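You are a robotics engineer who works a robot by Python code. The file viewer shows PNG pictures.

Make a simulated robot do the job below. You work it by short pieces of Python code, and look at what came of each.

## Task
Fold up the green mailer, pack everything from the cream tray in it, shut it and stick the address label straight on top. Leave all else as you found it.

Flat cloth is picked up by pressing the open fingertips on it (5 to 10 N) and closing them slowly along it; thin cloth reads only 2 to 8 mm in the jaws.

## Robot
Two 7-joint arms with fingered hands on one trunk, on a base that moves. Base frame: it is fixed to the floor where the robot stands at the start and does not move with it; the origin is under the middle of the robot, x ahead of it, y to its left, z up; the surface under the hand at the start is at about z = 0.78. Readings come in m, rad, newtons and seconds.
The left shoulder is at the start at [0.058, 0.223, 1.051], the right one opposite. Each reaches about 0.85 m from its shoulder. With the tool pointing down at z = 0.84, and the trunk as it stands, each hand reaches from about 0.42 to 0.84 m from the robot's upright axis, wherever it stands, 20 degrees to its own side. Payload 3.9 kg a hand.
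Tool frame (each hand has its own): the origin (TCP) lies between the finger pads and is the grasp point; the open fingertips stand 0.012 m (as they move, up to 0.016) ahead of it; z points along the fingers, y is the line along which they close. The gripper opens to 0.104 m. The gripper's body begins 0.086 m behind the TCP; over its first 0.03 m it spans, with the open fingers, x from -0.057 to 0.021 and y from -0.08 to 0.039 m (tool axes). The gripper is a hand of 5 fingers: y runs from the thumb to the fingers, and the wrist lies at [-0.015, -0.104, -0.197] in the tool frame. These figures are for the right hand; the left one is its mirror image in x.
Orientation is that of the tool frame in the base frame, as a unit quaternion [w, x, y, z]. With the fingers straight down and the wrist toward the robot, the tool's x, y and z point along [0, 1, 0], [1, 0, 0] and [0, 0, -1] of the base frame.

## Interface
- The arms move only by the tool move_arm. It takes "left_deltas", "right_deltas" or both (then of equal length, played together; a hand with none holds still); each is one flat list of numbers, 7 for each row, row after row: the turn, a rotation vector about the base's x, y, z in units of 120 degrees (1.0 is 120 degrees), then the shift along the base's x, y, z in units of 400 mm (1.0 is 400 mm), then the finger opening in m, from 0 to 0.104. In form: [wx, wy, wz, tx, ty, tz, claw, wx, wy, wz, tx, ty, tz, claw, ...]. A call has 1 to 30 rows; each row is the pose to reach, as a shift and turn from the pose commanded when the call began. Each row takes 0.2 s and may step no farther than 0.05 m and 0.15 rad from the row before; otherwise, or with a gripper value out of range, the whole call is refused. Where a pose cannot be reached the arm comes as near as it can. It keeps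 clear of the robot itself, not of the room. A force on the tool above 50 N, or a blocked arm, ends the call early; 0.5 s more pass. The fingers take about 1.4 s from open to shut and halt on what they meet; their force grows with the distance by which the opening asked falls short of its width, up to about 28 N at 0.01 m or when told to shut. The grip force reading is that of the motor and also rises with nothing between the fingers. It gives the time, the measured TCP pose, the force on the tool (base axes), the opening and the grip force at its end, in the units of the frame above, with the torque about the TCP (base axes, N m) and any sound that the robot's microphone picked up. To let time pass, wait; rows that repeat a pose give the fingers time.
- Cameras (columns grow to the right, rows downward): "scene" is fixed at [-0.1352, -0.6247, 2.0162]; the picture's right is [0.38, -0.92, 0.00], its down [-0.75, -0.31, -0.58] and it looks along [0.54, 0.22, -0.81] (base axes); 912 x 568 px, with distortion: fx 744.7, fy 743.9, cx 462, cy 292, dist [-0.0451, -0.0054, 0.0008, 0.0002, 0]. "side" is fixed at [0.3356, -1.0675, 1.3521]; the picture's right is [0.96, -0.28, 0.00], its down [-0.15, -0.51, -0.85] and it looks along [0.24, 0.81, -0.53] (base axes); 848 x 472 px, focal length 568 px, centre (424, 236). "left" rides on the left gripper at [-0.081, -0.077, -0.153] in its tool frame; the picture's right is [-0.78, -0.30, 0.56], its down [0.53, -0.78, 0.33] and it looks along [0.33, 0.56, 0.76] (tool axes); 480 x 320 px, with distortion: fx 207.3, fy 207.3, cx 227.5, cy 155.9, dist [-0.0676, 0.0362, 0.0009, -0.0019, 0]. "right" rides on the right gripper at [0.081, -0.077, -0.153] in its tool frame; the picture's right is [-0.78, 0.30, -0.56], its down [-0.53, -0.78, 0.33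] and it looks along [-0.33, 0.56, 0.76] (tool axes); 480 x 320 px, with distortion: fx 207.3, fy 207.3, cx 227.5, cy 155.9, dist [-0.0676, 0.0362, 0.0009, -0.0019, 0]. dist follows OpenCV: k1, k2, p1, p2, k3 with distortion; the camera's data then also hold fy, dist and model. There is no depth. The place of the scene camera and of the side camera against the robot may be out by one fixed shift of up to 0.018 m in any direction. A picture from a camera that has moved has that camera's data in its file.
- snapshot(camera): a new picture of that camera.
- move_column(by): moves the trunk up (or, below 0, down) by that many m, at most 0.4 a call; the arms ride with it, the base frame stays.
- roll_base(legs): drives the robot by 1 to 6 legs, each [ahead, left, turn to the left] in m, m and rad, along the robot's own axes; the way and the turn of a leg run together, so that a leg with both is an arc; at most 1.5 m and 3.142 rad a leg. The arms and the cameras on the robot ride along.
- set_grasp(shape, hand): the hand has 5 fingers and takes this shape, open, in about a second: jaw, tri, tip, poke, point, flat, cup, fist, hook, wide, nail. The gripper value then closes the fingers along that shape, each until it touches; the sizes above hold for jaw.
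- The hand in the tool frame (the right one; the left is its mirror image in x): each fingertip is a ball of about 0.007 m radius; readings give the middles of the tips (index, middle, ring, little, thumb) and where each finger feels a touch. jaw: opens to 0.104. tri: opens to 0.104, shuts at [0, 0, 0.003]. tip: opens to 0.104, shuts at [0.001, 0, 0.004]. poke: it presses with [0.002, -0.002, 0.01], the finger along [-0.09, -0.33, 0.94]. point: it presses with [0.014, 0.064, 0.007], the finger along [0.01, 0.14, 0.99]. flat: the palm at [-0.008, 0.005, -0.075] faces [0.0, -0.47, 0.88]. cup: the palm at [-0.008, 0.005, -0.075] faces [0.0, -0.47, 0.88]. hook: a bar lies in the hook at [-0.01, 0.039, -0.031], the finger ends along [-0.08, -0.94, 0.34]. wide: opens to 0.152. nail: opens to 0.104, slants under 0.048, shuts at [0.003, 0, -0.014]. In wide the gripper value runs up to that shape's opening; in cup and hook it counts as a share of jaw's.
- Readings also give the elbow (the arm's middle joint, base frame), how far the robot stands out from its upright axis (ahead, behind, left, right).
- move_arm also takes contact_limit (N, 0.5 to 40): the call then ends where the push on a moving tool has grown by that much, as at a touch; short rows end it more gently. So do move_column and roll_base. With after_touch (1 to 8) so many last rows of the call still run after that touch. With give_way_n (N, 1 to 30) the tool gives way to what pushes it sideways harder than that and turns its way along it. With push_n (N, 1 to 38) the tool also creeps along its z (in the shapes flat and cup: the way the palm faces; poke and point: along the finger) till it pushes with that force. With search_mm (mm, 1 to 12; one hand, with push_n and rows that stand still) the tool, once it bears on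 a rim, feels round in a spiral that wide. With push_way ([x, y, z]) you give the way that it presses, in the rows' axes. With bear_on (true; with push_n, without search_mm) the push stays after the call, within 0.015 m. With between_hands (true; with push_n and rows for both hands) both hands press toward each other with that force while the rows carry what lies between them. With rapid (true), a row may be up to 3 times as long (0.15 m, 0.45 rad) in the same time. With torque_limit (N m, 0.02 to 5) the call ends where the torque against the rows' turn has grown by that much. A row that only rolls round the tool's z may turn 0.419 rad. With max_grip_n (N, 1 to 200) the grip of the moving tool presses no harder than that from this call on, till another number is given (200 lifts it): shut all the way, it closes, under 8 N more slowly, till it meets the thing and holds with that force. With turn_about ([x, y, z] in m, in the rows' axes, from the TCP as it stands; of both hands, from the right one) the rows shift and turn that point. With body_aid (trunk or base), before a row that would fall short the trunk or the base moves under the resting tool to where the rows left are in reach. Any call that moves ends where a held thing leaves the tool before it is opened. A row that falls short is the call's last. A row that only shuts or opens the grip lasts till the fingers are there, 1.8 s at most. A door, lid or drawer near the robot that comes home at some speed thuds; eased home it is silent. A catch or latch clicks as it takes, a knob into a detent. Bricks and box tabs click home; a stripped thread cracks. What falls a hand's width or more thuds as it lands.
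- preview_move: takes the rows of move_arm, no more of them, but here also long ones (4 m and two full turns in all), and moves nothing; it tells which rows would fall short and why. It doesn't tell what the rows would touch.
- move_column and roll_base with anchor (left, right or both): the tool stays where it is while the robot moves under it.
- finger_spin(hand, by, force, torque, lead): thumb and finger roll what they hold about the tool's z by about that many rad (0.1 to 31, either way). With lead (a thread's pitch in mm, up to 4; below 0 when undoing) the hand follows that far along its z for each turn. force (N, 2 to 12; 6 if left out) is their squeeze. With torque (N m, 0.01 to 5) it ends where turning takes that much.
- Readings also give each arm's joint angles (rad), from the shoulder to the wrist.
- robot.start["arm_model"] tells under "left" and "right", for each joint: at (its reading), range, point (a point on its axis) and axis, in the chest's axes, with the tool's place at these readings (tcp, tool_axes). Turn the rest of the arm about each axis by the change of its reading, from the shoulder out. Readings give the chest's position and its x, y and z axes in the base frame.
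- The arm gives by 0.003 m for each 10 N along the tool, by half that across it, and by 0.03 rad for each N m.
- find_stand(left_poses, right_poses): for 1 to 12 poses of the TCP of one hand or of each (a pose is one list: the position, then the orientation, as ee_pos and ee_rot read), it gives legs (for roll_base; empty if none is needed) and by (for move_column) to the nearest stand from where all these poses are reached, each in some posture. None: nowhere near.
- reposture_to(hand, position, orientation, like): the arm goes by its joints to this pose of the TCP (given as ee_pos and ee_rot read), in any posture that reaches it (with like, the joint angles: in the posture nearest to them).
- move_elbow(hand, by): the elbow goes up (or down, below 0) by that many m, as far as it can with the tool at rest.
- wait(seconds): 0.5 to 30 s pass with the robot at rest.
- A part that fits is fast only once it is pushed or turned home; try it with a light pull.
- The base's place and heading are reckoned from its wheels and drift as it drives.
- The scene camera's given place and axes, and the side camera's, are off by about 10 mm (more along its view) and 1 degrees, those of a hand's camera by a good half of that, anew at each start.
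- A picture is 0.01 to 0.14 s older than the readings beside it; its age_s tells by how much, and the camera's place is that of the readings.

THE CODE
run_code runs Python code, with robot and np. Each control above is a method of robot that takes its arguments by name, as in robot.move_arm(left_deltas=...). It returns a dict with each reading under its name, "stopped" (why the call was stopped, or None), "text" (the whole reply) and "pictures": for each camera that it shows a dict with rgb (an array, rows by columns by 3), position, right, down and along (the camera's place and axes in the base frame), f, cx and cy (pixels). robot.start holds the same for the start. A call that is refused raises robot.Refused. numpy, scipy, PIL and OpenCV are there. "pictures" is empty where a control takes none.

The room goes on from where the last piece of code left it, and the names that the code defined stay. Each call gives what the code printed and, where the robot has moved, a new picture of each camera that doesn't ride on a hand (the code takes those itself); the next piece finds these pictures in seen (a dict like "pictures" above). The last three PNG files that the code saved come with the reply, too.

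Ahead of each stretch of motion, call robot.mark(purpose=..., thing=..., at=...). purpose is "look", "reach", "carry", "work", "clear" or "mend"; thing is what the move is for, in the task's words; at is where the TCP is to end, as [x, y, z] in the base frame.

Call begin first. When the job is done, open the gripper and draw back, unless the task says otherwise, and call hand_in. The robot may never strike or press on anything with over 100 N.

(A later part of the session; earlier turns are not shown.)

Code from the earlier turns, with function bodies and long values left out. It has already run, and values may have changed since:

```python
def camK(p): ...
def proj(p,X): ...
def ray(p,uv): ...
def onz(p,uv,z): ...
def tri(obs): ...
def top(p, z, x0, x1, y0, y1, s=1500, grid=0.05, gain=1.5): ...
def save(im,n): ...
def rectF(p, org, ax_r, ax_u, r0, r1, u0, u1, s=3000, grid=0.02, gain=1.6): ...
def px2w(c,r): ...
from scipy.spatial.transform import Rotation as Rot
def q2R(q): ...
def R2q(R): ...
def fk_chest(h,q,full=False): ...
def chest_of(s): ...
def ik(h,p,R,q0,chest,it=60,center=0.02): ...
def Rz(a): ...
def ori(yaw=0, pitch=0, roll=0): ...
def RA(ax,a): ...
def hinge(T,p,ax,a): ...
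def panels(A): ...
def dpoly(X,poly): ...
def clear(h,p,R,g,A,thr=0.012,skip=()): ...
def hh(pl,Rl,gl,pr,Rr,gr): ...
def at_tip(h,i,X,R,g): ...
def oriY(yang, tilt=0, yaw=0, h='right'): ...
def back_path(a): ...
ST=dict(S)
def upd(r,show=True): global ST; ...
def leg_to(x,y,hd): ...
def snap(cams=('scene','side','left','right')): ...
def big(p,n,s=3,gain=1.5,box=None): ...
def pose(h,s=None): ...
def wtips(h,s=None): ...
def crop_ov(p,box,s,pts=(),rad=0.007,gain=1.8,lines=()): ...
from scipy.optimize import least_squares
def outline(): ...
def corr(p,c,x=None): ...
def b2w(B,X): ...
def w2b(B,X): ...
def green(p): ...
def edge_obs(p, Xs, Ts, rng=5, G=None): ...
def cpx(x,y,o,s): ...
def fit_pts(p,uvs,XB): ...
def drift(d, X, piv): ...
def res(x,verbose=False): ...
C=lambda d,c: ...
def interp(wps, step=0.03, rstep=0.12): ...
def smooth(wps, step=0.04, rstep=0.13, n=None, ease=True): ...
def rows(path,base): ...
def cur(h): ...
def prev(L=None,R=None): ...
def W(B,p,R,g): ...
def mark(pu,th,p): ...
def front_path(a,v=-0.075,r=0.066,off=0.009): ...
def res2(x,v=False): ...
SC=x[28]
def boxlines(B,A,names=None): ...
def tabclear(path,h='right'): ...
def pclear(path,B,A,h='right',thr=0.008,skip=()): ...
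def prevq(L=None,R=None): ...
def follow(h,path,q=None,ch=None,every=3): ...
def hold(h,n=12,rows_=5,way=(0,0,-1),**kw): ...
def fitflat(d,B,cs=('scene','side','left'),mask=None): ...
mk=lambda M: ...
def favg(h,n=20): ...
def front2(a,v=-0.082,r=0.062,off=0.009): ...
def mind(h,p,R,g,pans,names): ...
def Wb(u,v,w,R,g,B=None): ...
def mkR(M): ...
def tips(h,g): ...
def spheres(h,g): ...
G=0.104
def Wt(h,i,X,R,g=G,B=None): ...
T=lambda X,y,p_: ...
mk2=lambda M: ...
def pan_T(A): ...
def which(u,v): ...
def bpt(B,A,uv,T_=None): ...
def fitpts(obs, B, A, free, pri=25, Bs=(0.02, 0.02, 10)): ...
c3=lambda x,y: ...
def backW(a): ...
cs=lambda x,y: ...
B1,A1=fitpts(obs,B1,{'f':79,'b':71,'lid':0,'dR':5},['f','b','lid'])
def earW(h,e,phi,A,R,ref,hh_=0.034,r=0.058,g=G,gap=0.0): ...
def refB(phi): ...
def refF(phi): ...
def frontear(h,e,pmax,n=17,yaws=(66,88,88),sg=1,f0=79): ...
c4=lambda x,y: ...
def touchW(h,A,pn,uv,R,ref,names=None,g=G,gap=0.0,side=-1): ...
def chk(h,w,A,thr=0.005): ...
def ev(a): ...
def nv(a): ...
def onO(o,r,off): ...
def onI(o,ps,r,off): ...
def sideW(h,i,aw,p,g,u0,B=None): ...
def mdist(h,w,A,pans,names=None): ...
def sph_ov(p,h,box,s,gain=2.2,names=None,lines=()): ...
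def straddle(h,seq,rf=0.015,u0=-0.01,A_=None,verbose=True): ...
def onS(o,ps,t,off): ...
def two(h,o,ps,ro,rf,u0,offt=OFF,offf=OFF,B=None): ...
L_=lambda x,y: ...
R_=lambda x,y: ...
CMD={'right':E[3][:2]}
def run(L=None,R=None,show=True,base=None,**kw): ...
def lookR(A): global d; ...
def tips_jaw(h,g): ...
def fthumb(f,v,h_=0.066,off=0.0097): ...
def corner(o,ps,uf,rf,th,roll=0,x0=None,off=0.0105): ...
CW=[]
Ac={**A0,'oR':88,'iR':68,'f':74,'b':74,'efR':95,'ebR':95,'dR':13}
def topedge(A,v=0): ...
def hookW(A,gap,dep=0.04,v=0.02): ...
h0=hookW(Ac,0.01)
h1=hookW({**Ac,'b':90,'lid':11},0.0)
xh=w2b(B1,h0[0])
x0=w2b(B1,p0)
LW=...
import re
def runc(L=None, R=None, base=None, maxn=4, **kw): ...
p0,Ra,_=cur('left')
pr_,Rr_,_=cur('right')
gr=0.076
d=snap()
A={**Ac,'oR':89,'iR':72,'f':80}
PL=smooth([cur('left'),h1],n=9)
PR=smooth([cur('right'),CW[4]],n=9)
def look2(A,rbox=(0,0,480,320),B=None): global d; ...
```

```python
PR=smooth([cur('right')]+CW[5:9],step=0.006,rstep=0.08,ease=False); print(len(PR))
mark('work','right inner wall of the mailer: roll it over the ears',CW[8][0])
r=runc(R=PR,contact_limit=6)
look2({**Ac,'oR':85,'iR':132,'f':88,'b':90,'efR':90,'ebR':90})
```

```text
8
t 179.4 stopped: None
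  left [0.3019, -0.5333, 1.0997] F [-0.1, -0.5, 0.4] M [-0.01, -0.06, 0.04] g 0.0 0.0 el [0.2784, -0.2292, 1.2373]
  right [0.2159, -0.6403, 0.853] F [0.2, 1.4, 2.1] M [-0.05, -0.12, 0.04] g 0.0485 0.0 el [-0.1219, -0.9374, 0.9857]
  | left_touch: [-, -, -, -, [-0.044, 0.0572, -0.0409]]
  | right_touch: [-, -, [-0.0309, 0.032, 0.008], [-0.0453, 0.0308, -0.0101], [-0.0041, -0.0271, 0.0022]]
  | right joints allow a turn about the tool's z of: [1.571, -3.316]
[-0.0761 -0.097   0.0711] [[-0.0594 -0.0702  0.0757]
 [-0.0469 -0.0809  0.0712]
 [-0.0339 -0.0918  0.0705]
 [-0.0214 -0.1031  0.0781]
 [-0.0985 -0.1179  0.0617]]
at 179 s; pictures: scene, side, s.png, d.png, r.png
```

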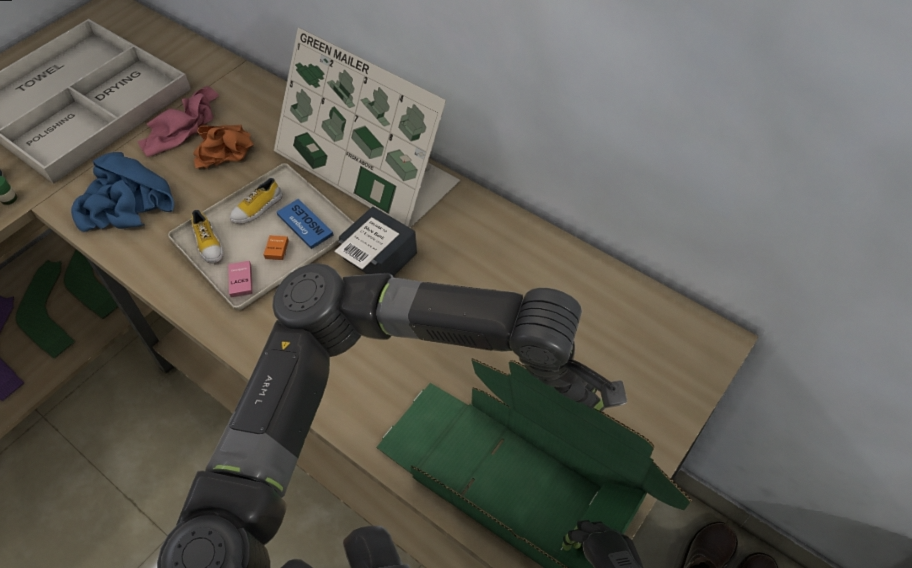

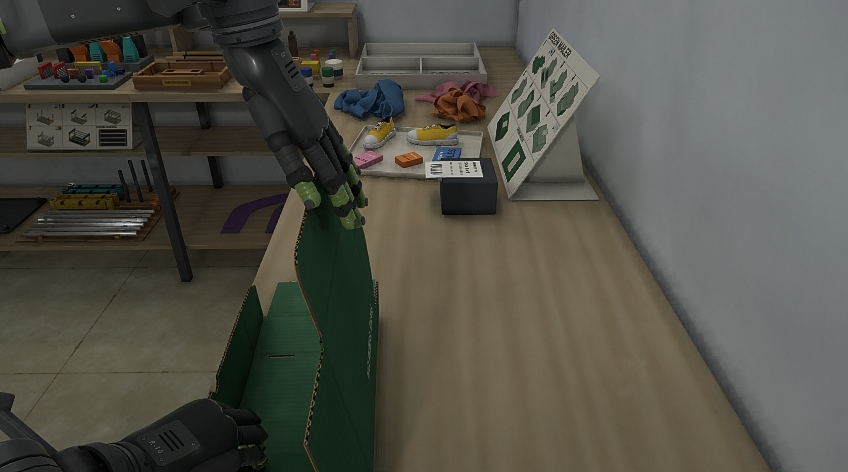

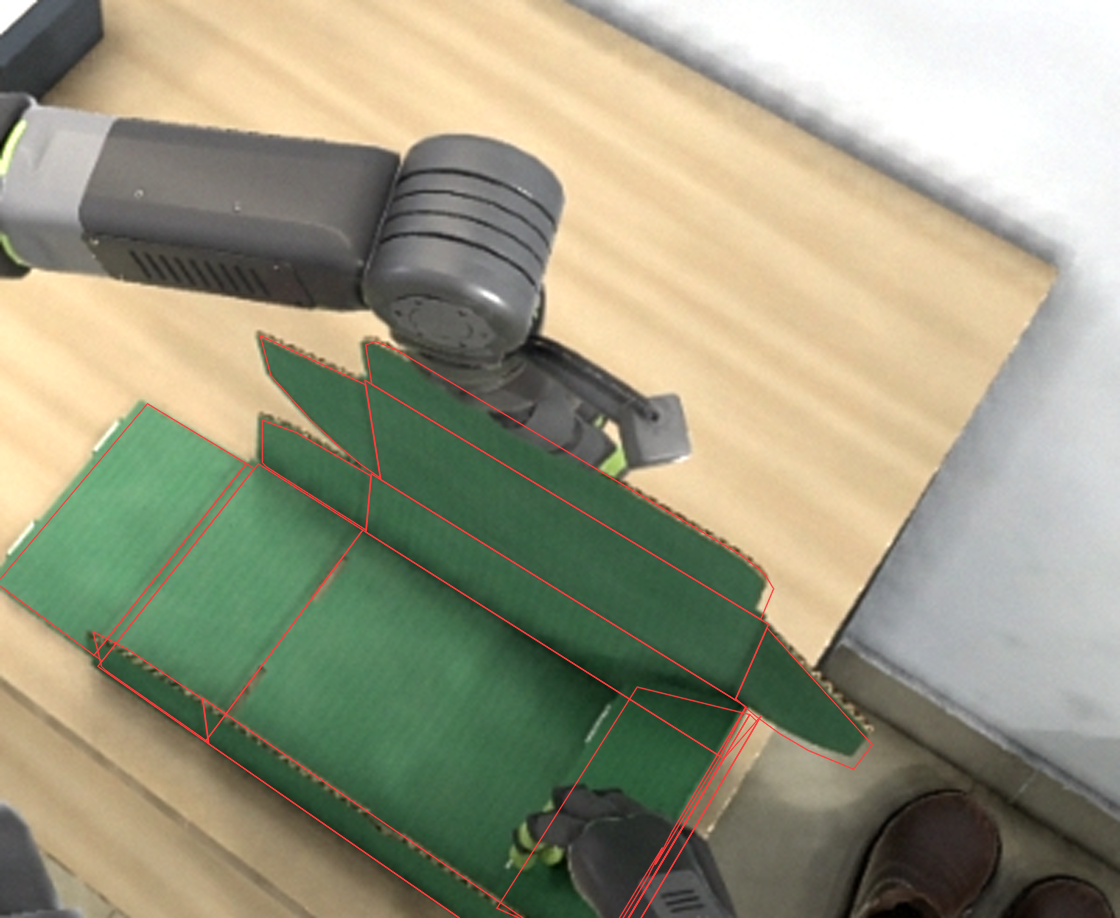

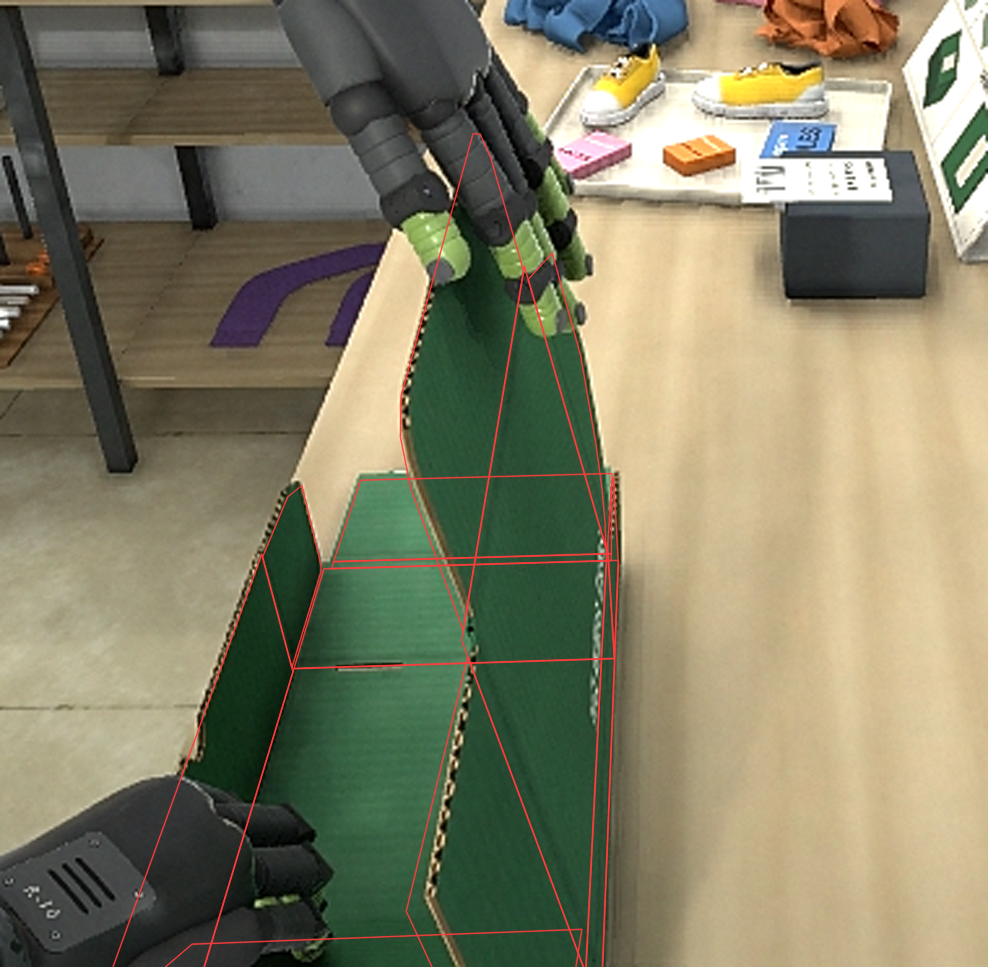

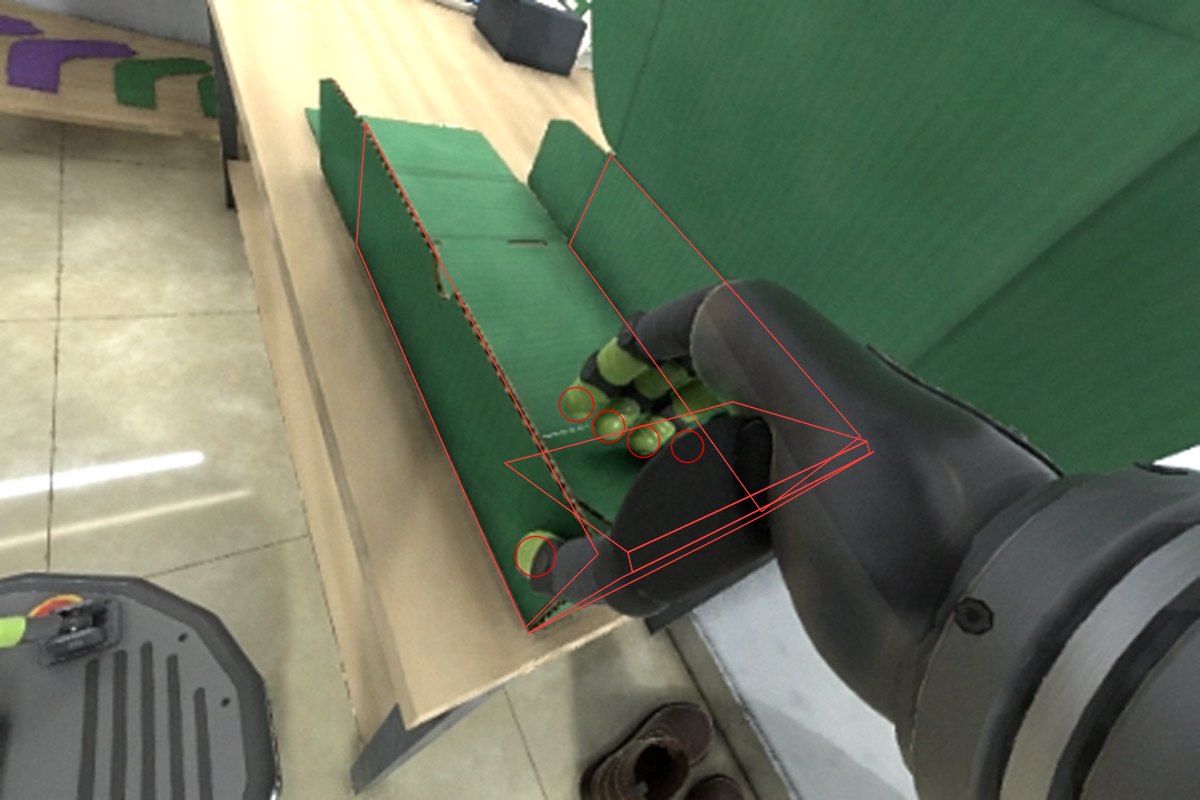

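```python
def corner2(o,ps,ur,rr,th,roll=0,x0=None,off=0.0095):
    # ring finger as the pivot
    O=onI(o,ps,0,0); e=ev(o+ps); n=nv(o+ps)
    def f(x):
        R=ori(*x[3:6]); T_=x[:3]+tips('right',x[6])@R.T; aw=np.c_[T_[:,1]+0.133*SC,T_[:,2]]-O
        return np.r_[T_[4]-th,T_[2,0]-ur,aw[2]@e-rr,(aw[:4]@n).min()-off,(x[5]-roll)*1e-3]
    s=least_squares(f,x0 if x0 is not None else [-0.05,-0.11,0.07,50,10,roll,0.05],x_scale=[.01,.01,.01,10,10,10,.01]); x=s.x
    R=ori(*x[3:6]); T_=x[:3]+tips('right',x[6])@R.T; aw=np.c_[T_[:,1]+0.133*SC,T_[:,2]]-O
    return Wb(*x[:3],R,x[6]),x,np.round(aw[:4]@e*1000),np.round(aw[:4]@n*1000)
T_=np.array([w2b(B1,t) for t in wtips('right')])
for o,ps in [(90,127),(90,130),(91,128)]:
    aw=np.c_[T_[:,1]+0.133*SC,T_[:,2]]-onI(o,ps,0,0); print(o,ps,np.round(aw[:4]@ev(o+ps)*1000),np.round(aw[:4]@nv(o+ps)*1000))
seq=[(87,140,-0.036,0.046,fthumb(88,-0.119,0.055),20),(85.5,151,-0.038,0.05,fthumb(88,-0.12,0.05),22),
 (85.5,151,-0.038,0.05,(-0.104,-0.135,0.048),17),(85.5,151,-0.038,0.05,(-0.094,-0.150,0.047),10),(85.5,151,-0.036,0.05,(-0.075,-0.150,0.046),3),(86,152,-0.033,0.05,(-0.06,-0.1445,0.046),0)]
CW2=[];x=None
for o,ps,ur,rr,th,ro in seq:
    w,x,r_,n_=corner2(o,ps,ur,rr,np.array(th),ro,x); CW2.append(w)
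    A={**Ac,'oR':o,'iR':ps,'f':88,'b':90,'efR':90,'ebR':90}
    print(o,ps,np.round(x[:3],3),np.round(x[3:6]),round(x[6],3),r_,n_,chk('right',w,A,0.008))
print(prevq(R=CW2))
```

```text
90 127 [52. 46. 37. 24.] [24. 14.  7.  7.]
90 130 [50. 45. 37. 23.] [27. 17.  9.  8.]
91 128 [49. 44. 36. 22.] [25. 15.  8.  7.]
87 140 [-0.077 -0.096  0.066] [54. 13. 20.] 0.049 [53. 51. 46. 33.] [35. 24. 15.  9.] [(0, 'efR', 'th'), (0, 'f', 'th'), (2, 'f', 'thT'), (2, 'iR', 'liT'), (2, 'oR', 'th')]
85.5 151 [-0.078 -0.098  0.059] [53. 11. 22.] 0.045 [53. 53. 50. 39.] [38. 27. 17.  9.] [(-2, 'oR', 'th'), (-1, 'efR', 'th'), (-1, 'f', 'th'), (2, 'f', 'thT'), (2, 'iR', 'liT')]
85.5 151 [-0.082 -0.106  0.056] [56.  9. 17.] 0.058 [55. 54. 50. 38.] [35. 24. 16.  9.] [(2, 'iR', 'liT'), (3, 'iR', 'li'), (3, 'oR', 'th'), (7, 'f', 'th'), (8, 'efR', 'th')]
85.5 151 [-0.078 -0.117  0.053] [66.  5. 10.] 0.058 [55. 54. 50. 38.] [24. 16. 12.  9.] [(1, 'iR', 'liT'), (4, 'iR', 'li'), (4, 'iR', 'riT'), (6, 'oR', 'th'), (7, 'iR', 'ri')]
85.5 151 [-0.069 -0.121  0.05 ] [79.  2.  3.] 0.044 [55. 54. 50. 39.] [13. 10.  9. 12.] [(1, 'iR', 'riT'), (2, 'iR', 'miT'), (4, 'iR', 'liT'), (5, 'iR', 'ixT'), (5, 'iR', 'ri')]
86 152 [-0.06  -0.12   0.049] [90.  2.  0.] 0.034 [53. 53. 50. 41.] [10.  9. 12. 18.] [(1, 'iR', 'ixT'), (1, 'iR', 'miT'), (1, 'oR', 'thT'), (2, 'oR', 'th'), (4, 'iR', 'riT')]
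every row is in reach
at 179 s; pictures: scene, side
```

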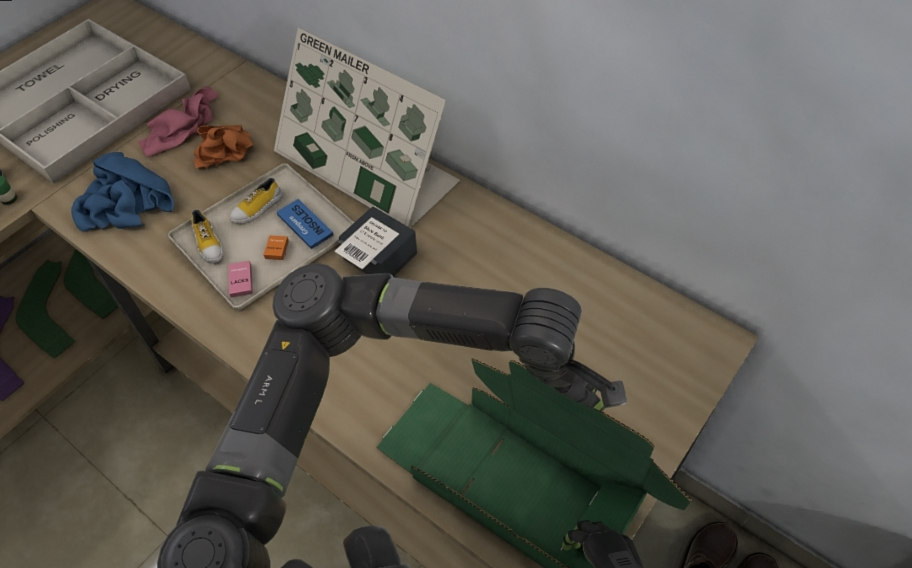

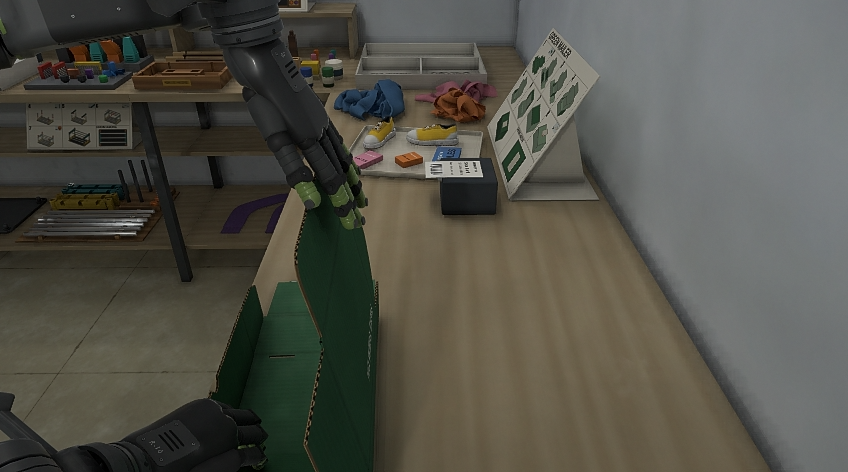

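```python
PR=smooth([cur('right')]+CW2[:2],step=0.004,rstep=0.06,ease=False); print(len(PR))
mark('work','right inner wall of the mailer: roll it down',CW2[1][0])
r=runc(R=PR,contact_limit=7)
look2({**Ac,'oR':85.5,'iR':151,'f':88,'b':90,'efR':90,'ebR':90})
save(crop_ov(C(d,'left'),(0,0,480,320),2.5,(),gain=2,lines=boxlines(B1,{**Ac,'oR':85.5,'iR':151,'f':88,'b':90},['oR','f'])),'l.png')
```

```text
4
t 180.7 stopped: None
  left [0.3019, -0.5334, 1.0997] F [0.3, -0.2, -0.1] M [-0.02, 0.02, 0.02] g 0.0 0.0 el [0.2784, -0.2292, 1.2373]
  right [0.213, -0.6403, 0.8403] F [-0.7, 1.9, 2.8] M [-0.04, -0.12, 0.04] g 0.0394 1.9 el [-0.1076, -0.9364, 0.987]
  | left_touch: [-, -, -, -, [-0.0464, 0.0572, -0.0398]]
  | right_touch: [-, -, -, [-0.0444, 0.0303, -0.0109], [-0.0034, -0.0198, 0.0013]]
  | right joints allow a turn about the tool's z of: [1.745, -2.967]
[-0.0789 -0.0977  0.0584] [[-0.0683 -0.0744  0.0611]
 [-0.054  -0.0828  0.056 ]
 [-0.0384 -0.0914  0.0528]
 [-0.0253 -0.1004  0.0612]
 [-0.0961 -0.1143  0.0534]]
at 181 s; pictures: scene, side, d.png, r.png, l.png
```

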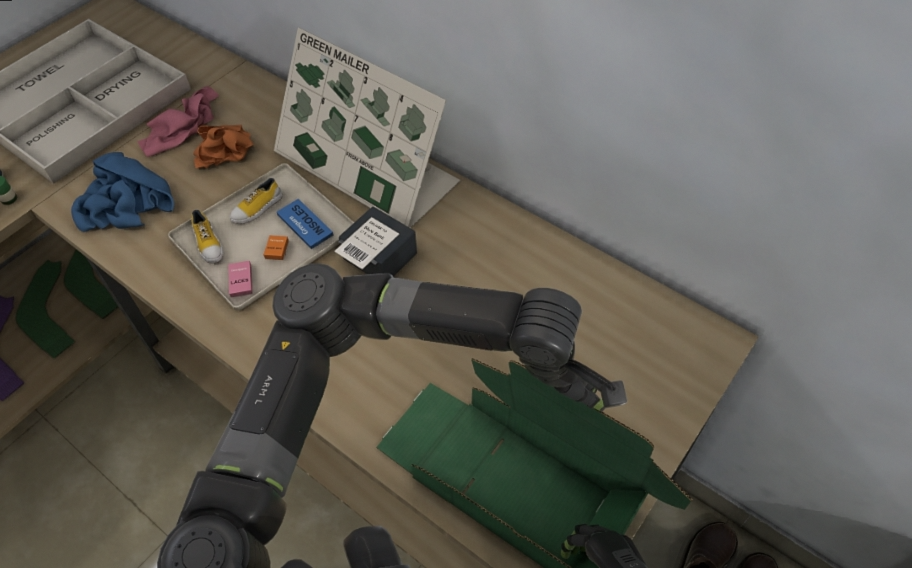

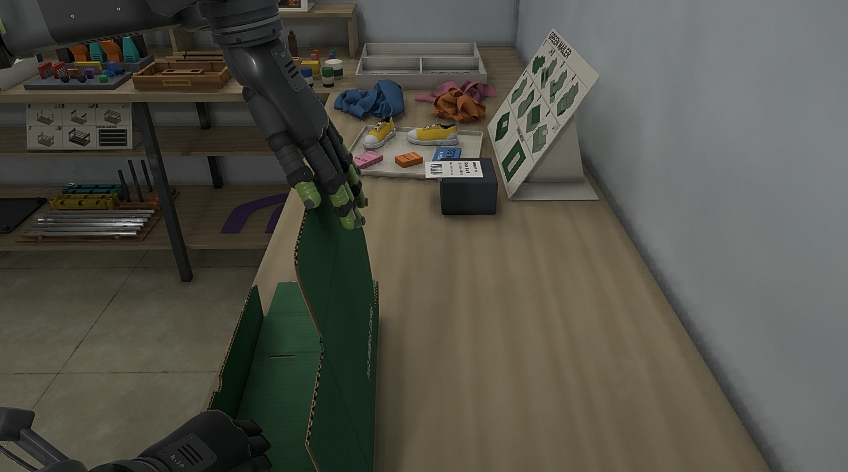

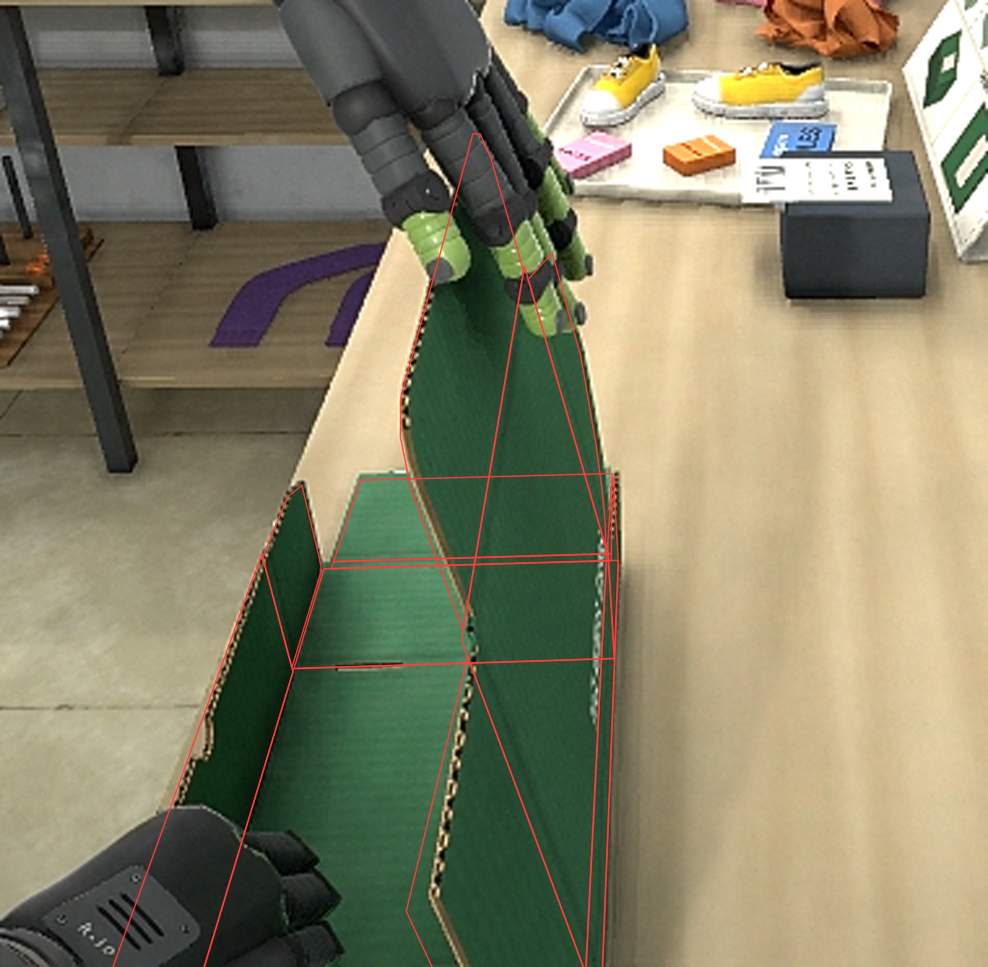

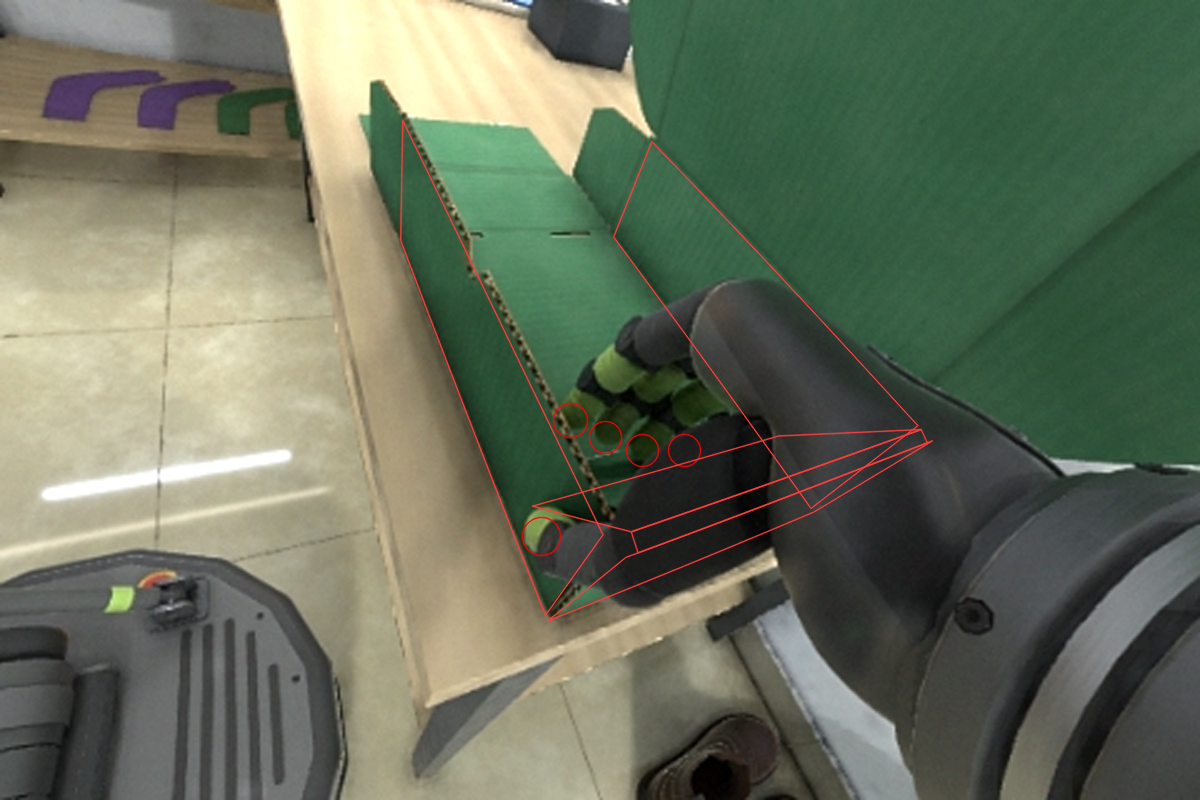

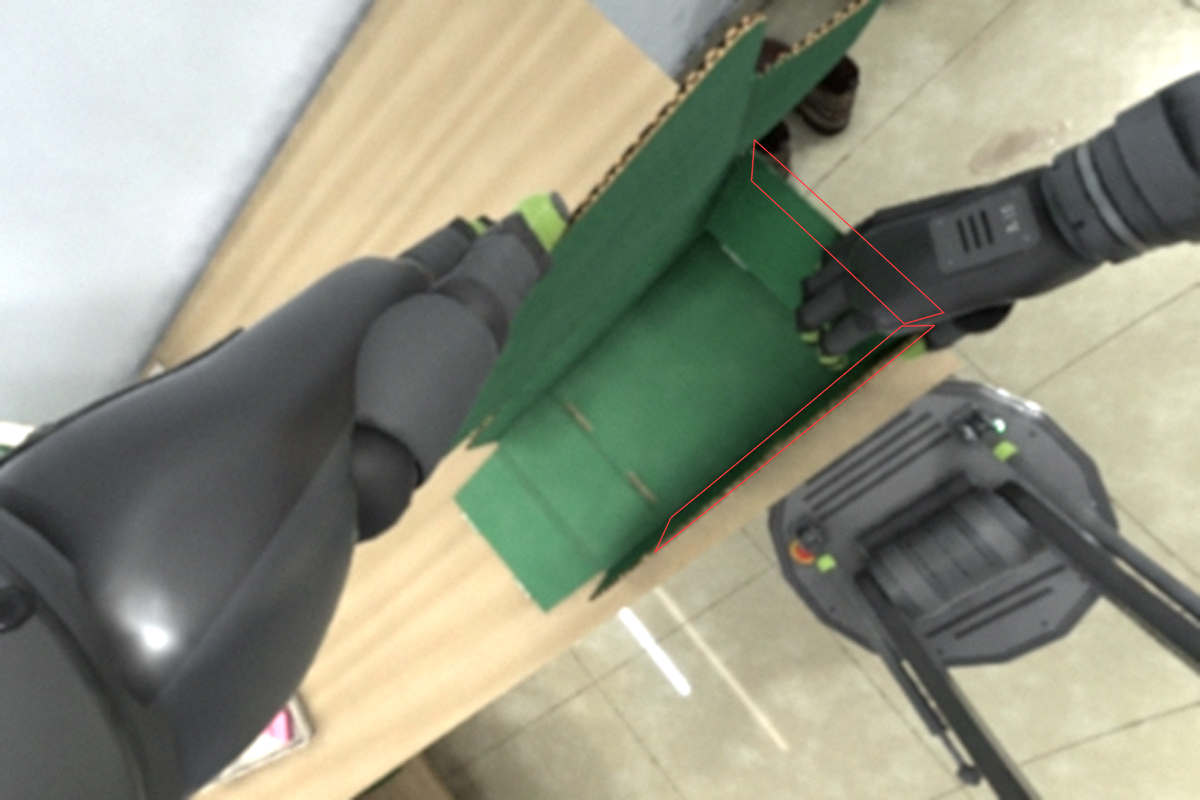

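```python
T_=np.array([w2b(B1,t) for t in wtips('right')])
for o,ps in [(89,143),(89,146),(90,145)]:
    aw=np.c_[T_[:,1]+0.133*SC,T_[:,2]]-onI(o,ps,0,0); print(o,ps,np.round(aw[:4]@ev(o+ps)*1000),np.round(aw[:4]@nv(o+ps)*1000,1))
seq=[(89,147,-0.038,0.05,(-0.104,-0.133,0.05),17),(89,147,-0.038,0.051,(-0.096,-0.149,0.048),10),(89,147,-0.035,0.052,(-0.075,-0.149,0.047),3),(89.5,149,-0.03,0.052,(-0.057,-0.142,0.045),0)]
CW3=[];x=None
for o,ps,ur,rr,th,ro in seq:
    w,x,r_,n_=corner2(o,ps,ur,rr,np.array(th),ro,x); CW3.append(w)
    A={**Ac,'oR':o,'iR':ps,'f':87,'b':90,'efR':90,'ebR':90}
    print(o,ps,np.round(x[:3],3),np.round(x[3:6]),round(x[6],3),r_,n_,chk('right',w,A,0.008))
w,p,g=two('right',90,162,0.04,0.052,-0.052); CW3.append(w); print(p,g,w2b(B1,w[0]),chk('right',w,{**A,'oR':90,'iR':162},0.012))
c0=cur('right'); c0=(c0[0],c0[1],0.046)
PR=smooth([c0]+CW3,step=0.006,rstep=0.09); print(len(PR))
mark('work','right inner wall of the mailer: press it out against the ears',CW3[-1][0])
r=runc(R=PR,contact_limit=10)
look2({**Ac,'oR':90,'iR':162,'f':86,'b':90,'efR':90,'ebR':90})
save(crop_ov(C(d,'left'),(240,20,420,160),6,(),gain=2.4),'l.png')
```

```text
89 143 [53. 51. 49. 36.] [26.1 16.3  7.5  5.6]
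89 146 [51. 50. 48. 36.] [28.8 19.  10.1  7.6]
90 145 [50. 49. 47. 35.] [27.6 17.8  8.9  6.4]
89 147 [-0.082 -0.103  0.057] [57.  7. 17.] 0.06 [55. 54. 50. 38.] [34. 23. 15.  9.] [(2, 'iR', 'liT'), (3, 'iR', 'li'), (4, 'f', 'th'), (4, 'oR', 'th'), (5, 'efR', 'th')]
89 147 [-0.079 -0.114  0.053] [66.  3. 10.] 0.062 [56. 55. 51. 38.] [23. 16. 11.  9.] [(1, 'iR', 'liT'), (3, 'iR', 'riT'), (4, 'iR', 'li'), (6, 'iR', 'ri'), (8, 'iR', 'miT')]
89 147 [-0.068 -0.117  0.05 ] [79.  0.  3.] 0.05 [57. 56. 52. 41.] [13. 10.  9. 12.] [(1, 'iR', 'riT'), (2, 'iR', 'miT'), (4, 'iR', 'liT'), (5, 'iR', 'ixT'), (5, 'iR', 'ri')]
89.5 149 [-0.057 -0.115  0.048] [90.  1. -0.] 0.037 [54. 55. 52. 43.] [10.  9. 13. 18.] [(1, 'iR', 'miT'), (2, 'iR', 'ixT'), (2, 'oR', 'th'), (2, 'oR', 'thT'), (4, 'efR', 'thT')]
-3.195613618087029 0.025643914668800165 [-0.052      -0.1202596   0.04258842] [(1, 'iR', 'ixT'), (1, 'iR', 'miT'), (1, 'oR', 'thT'), (2, 'oR', 'th'), (3, 'iR', 'riT')]
11
t 183.5 stopped: None
  left [0.302, -0.5336, 1.0997] F [-0.1, 0.4, 0.3] M [0.01, 0.0, 0.04] g 0.0 0.1 el [0.2784, -0.2292, 1.2373]
  right [0.235, -0.6696, 0.8238] F [-0.5, -1.0, 1.0] M [0.04, -0.01, 0.01] g 0.0385 10.6 el [-0.0275, -0.9265, 1.0163]
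  | left_touch: [-, -, -, -, [-0.0479, 0.0585, -0.0391]]
  | right_touch: [[0.0056, 0.0215, 0.0073], -, -, -, [0.0012, -0.0163, 0.0022]]
  | right joints allow a turn about the tool's z of: [2.443, -2.618]
[-0.0508 -0.1212  0.0419] [[-0.0559 -0.0956  0.0356]
 [-0.0395 -0.0948  0.0372]
 [-0.0228 -0.0854  0.0393]
 [-0.008  -0.094   0.0519]
 [-0.0519 -0.1424  0.0408]]
at 185 s; pictures: scene, side, d.png, r.png, l.png
```

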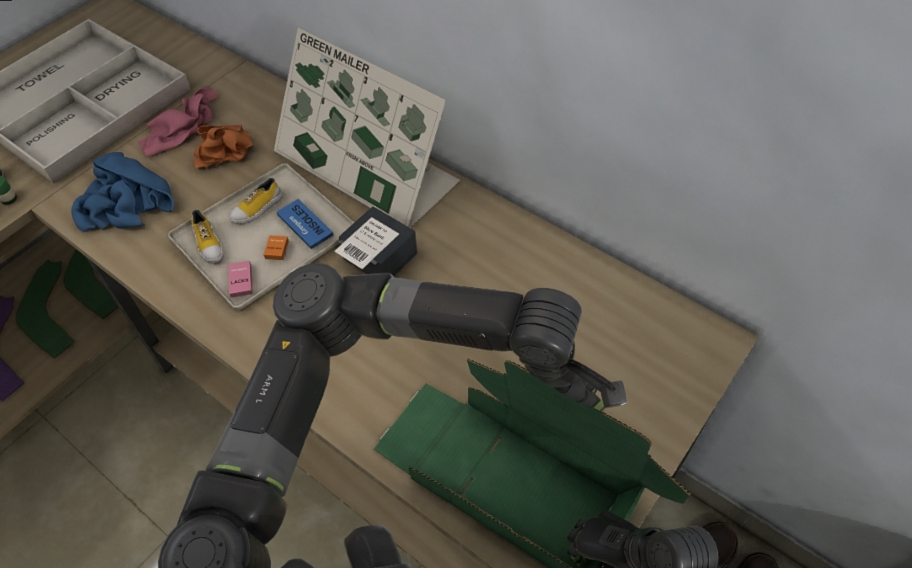

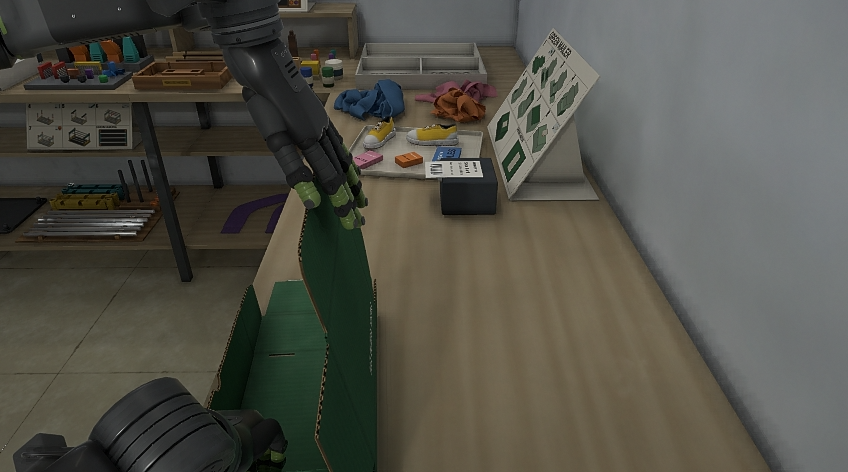

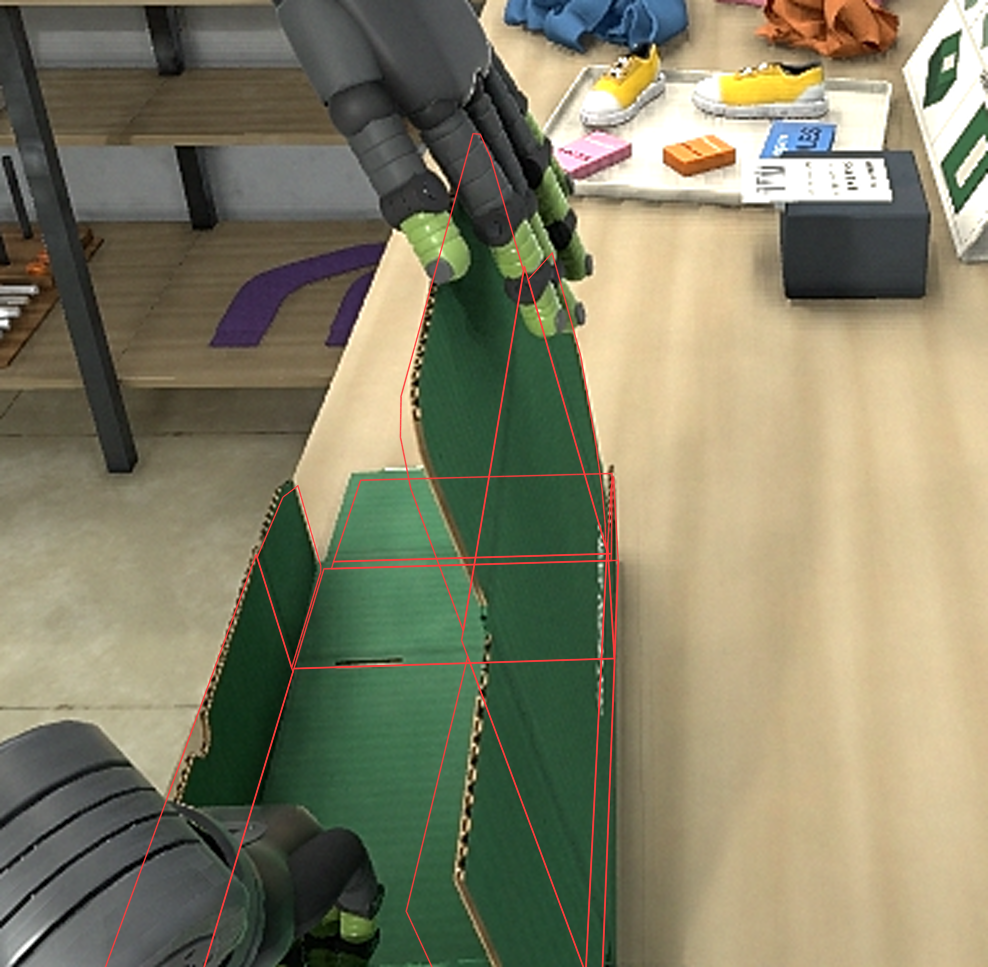

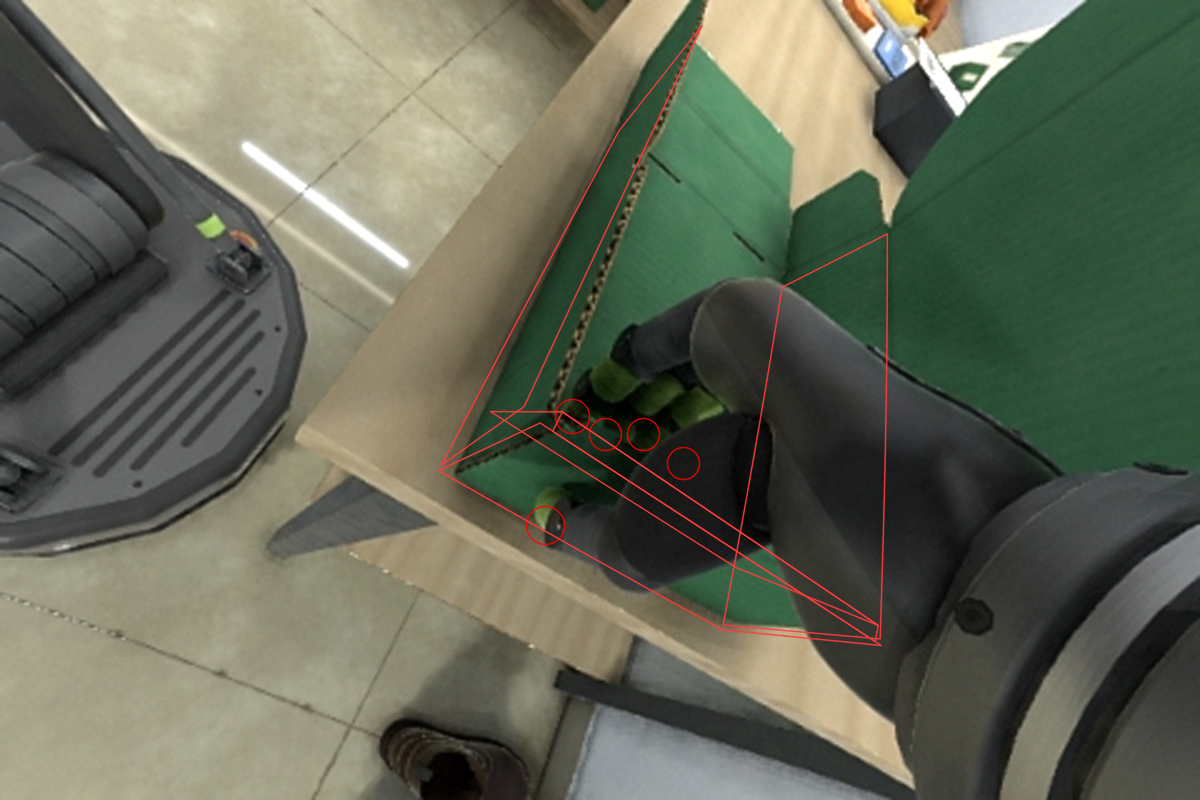

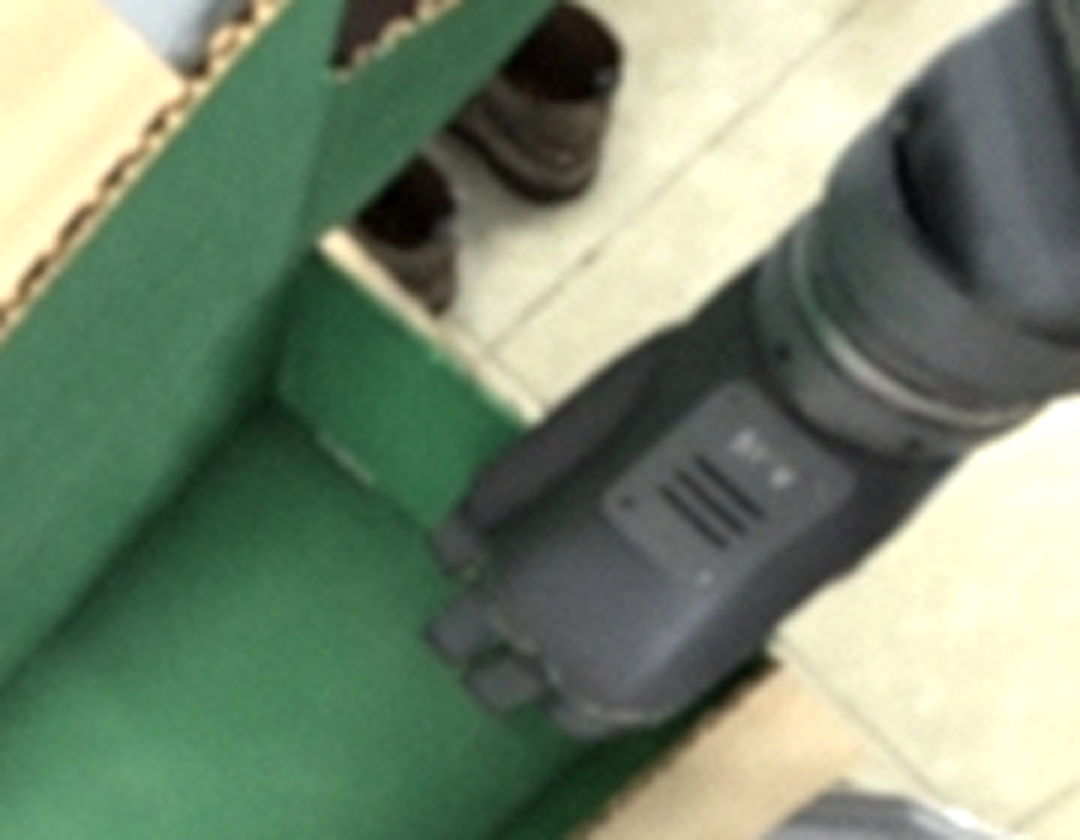

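```python
save(crop_ov(C(d,'right'),(160,120,280,230),9,(),gain=3.0),'r.png')
save(crop_ov(C(d,'scene'),(360,340,720,568),3.5,(),gain=2.3),'s.png')
save(crop_ov(C(d,'left'),(160,20,420,260),4.4,(),gain=2.2),'l.png')
print(ST['right_fingertips'],ST['right_grip_width'],ST['right_grasp_force'])
```

```text
[[0.0052, 0.0259, 0.0048], [-0.0112, 0.0267, 0.0031], [-0.0279, 0.036, 0.0005], [-0.0427, 0.0268, -0.0116], [0.001, -0.0211, 0.0023]] 0.0385 10.6
at 185 s; pictures: r.png, s.png, l.png
```

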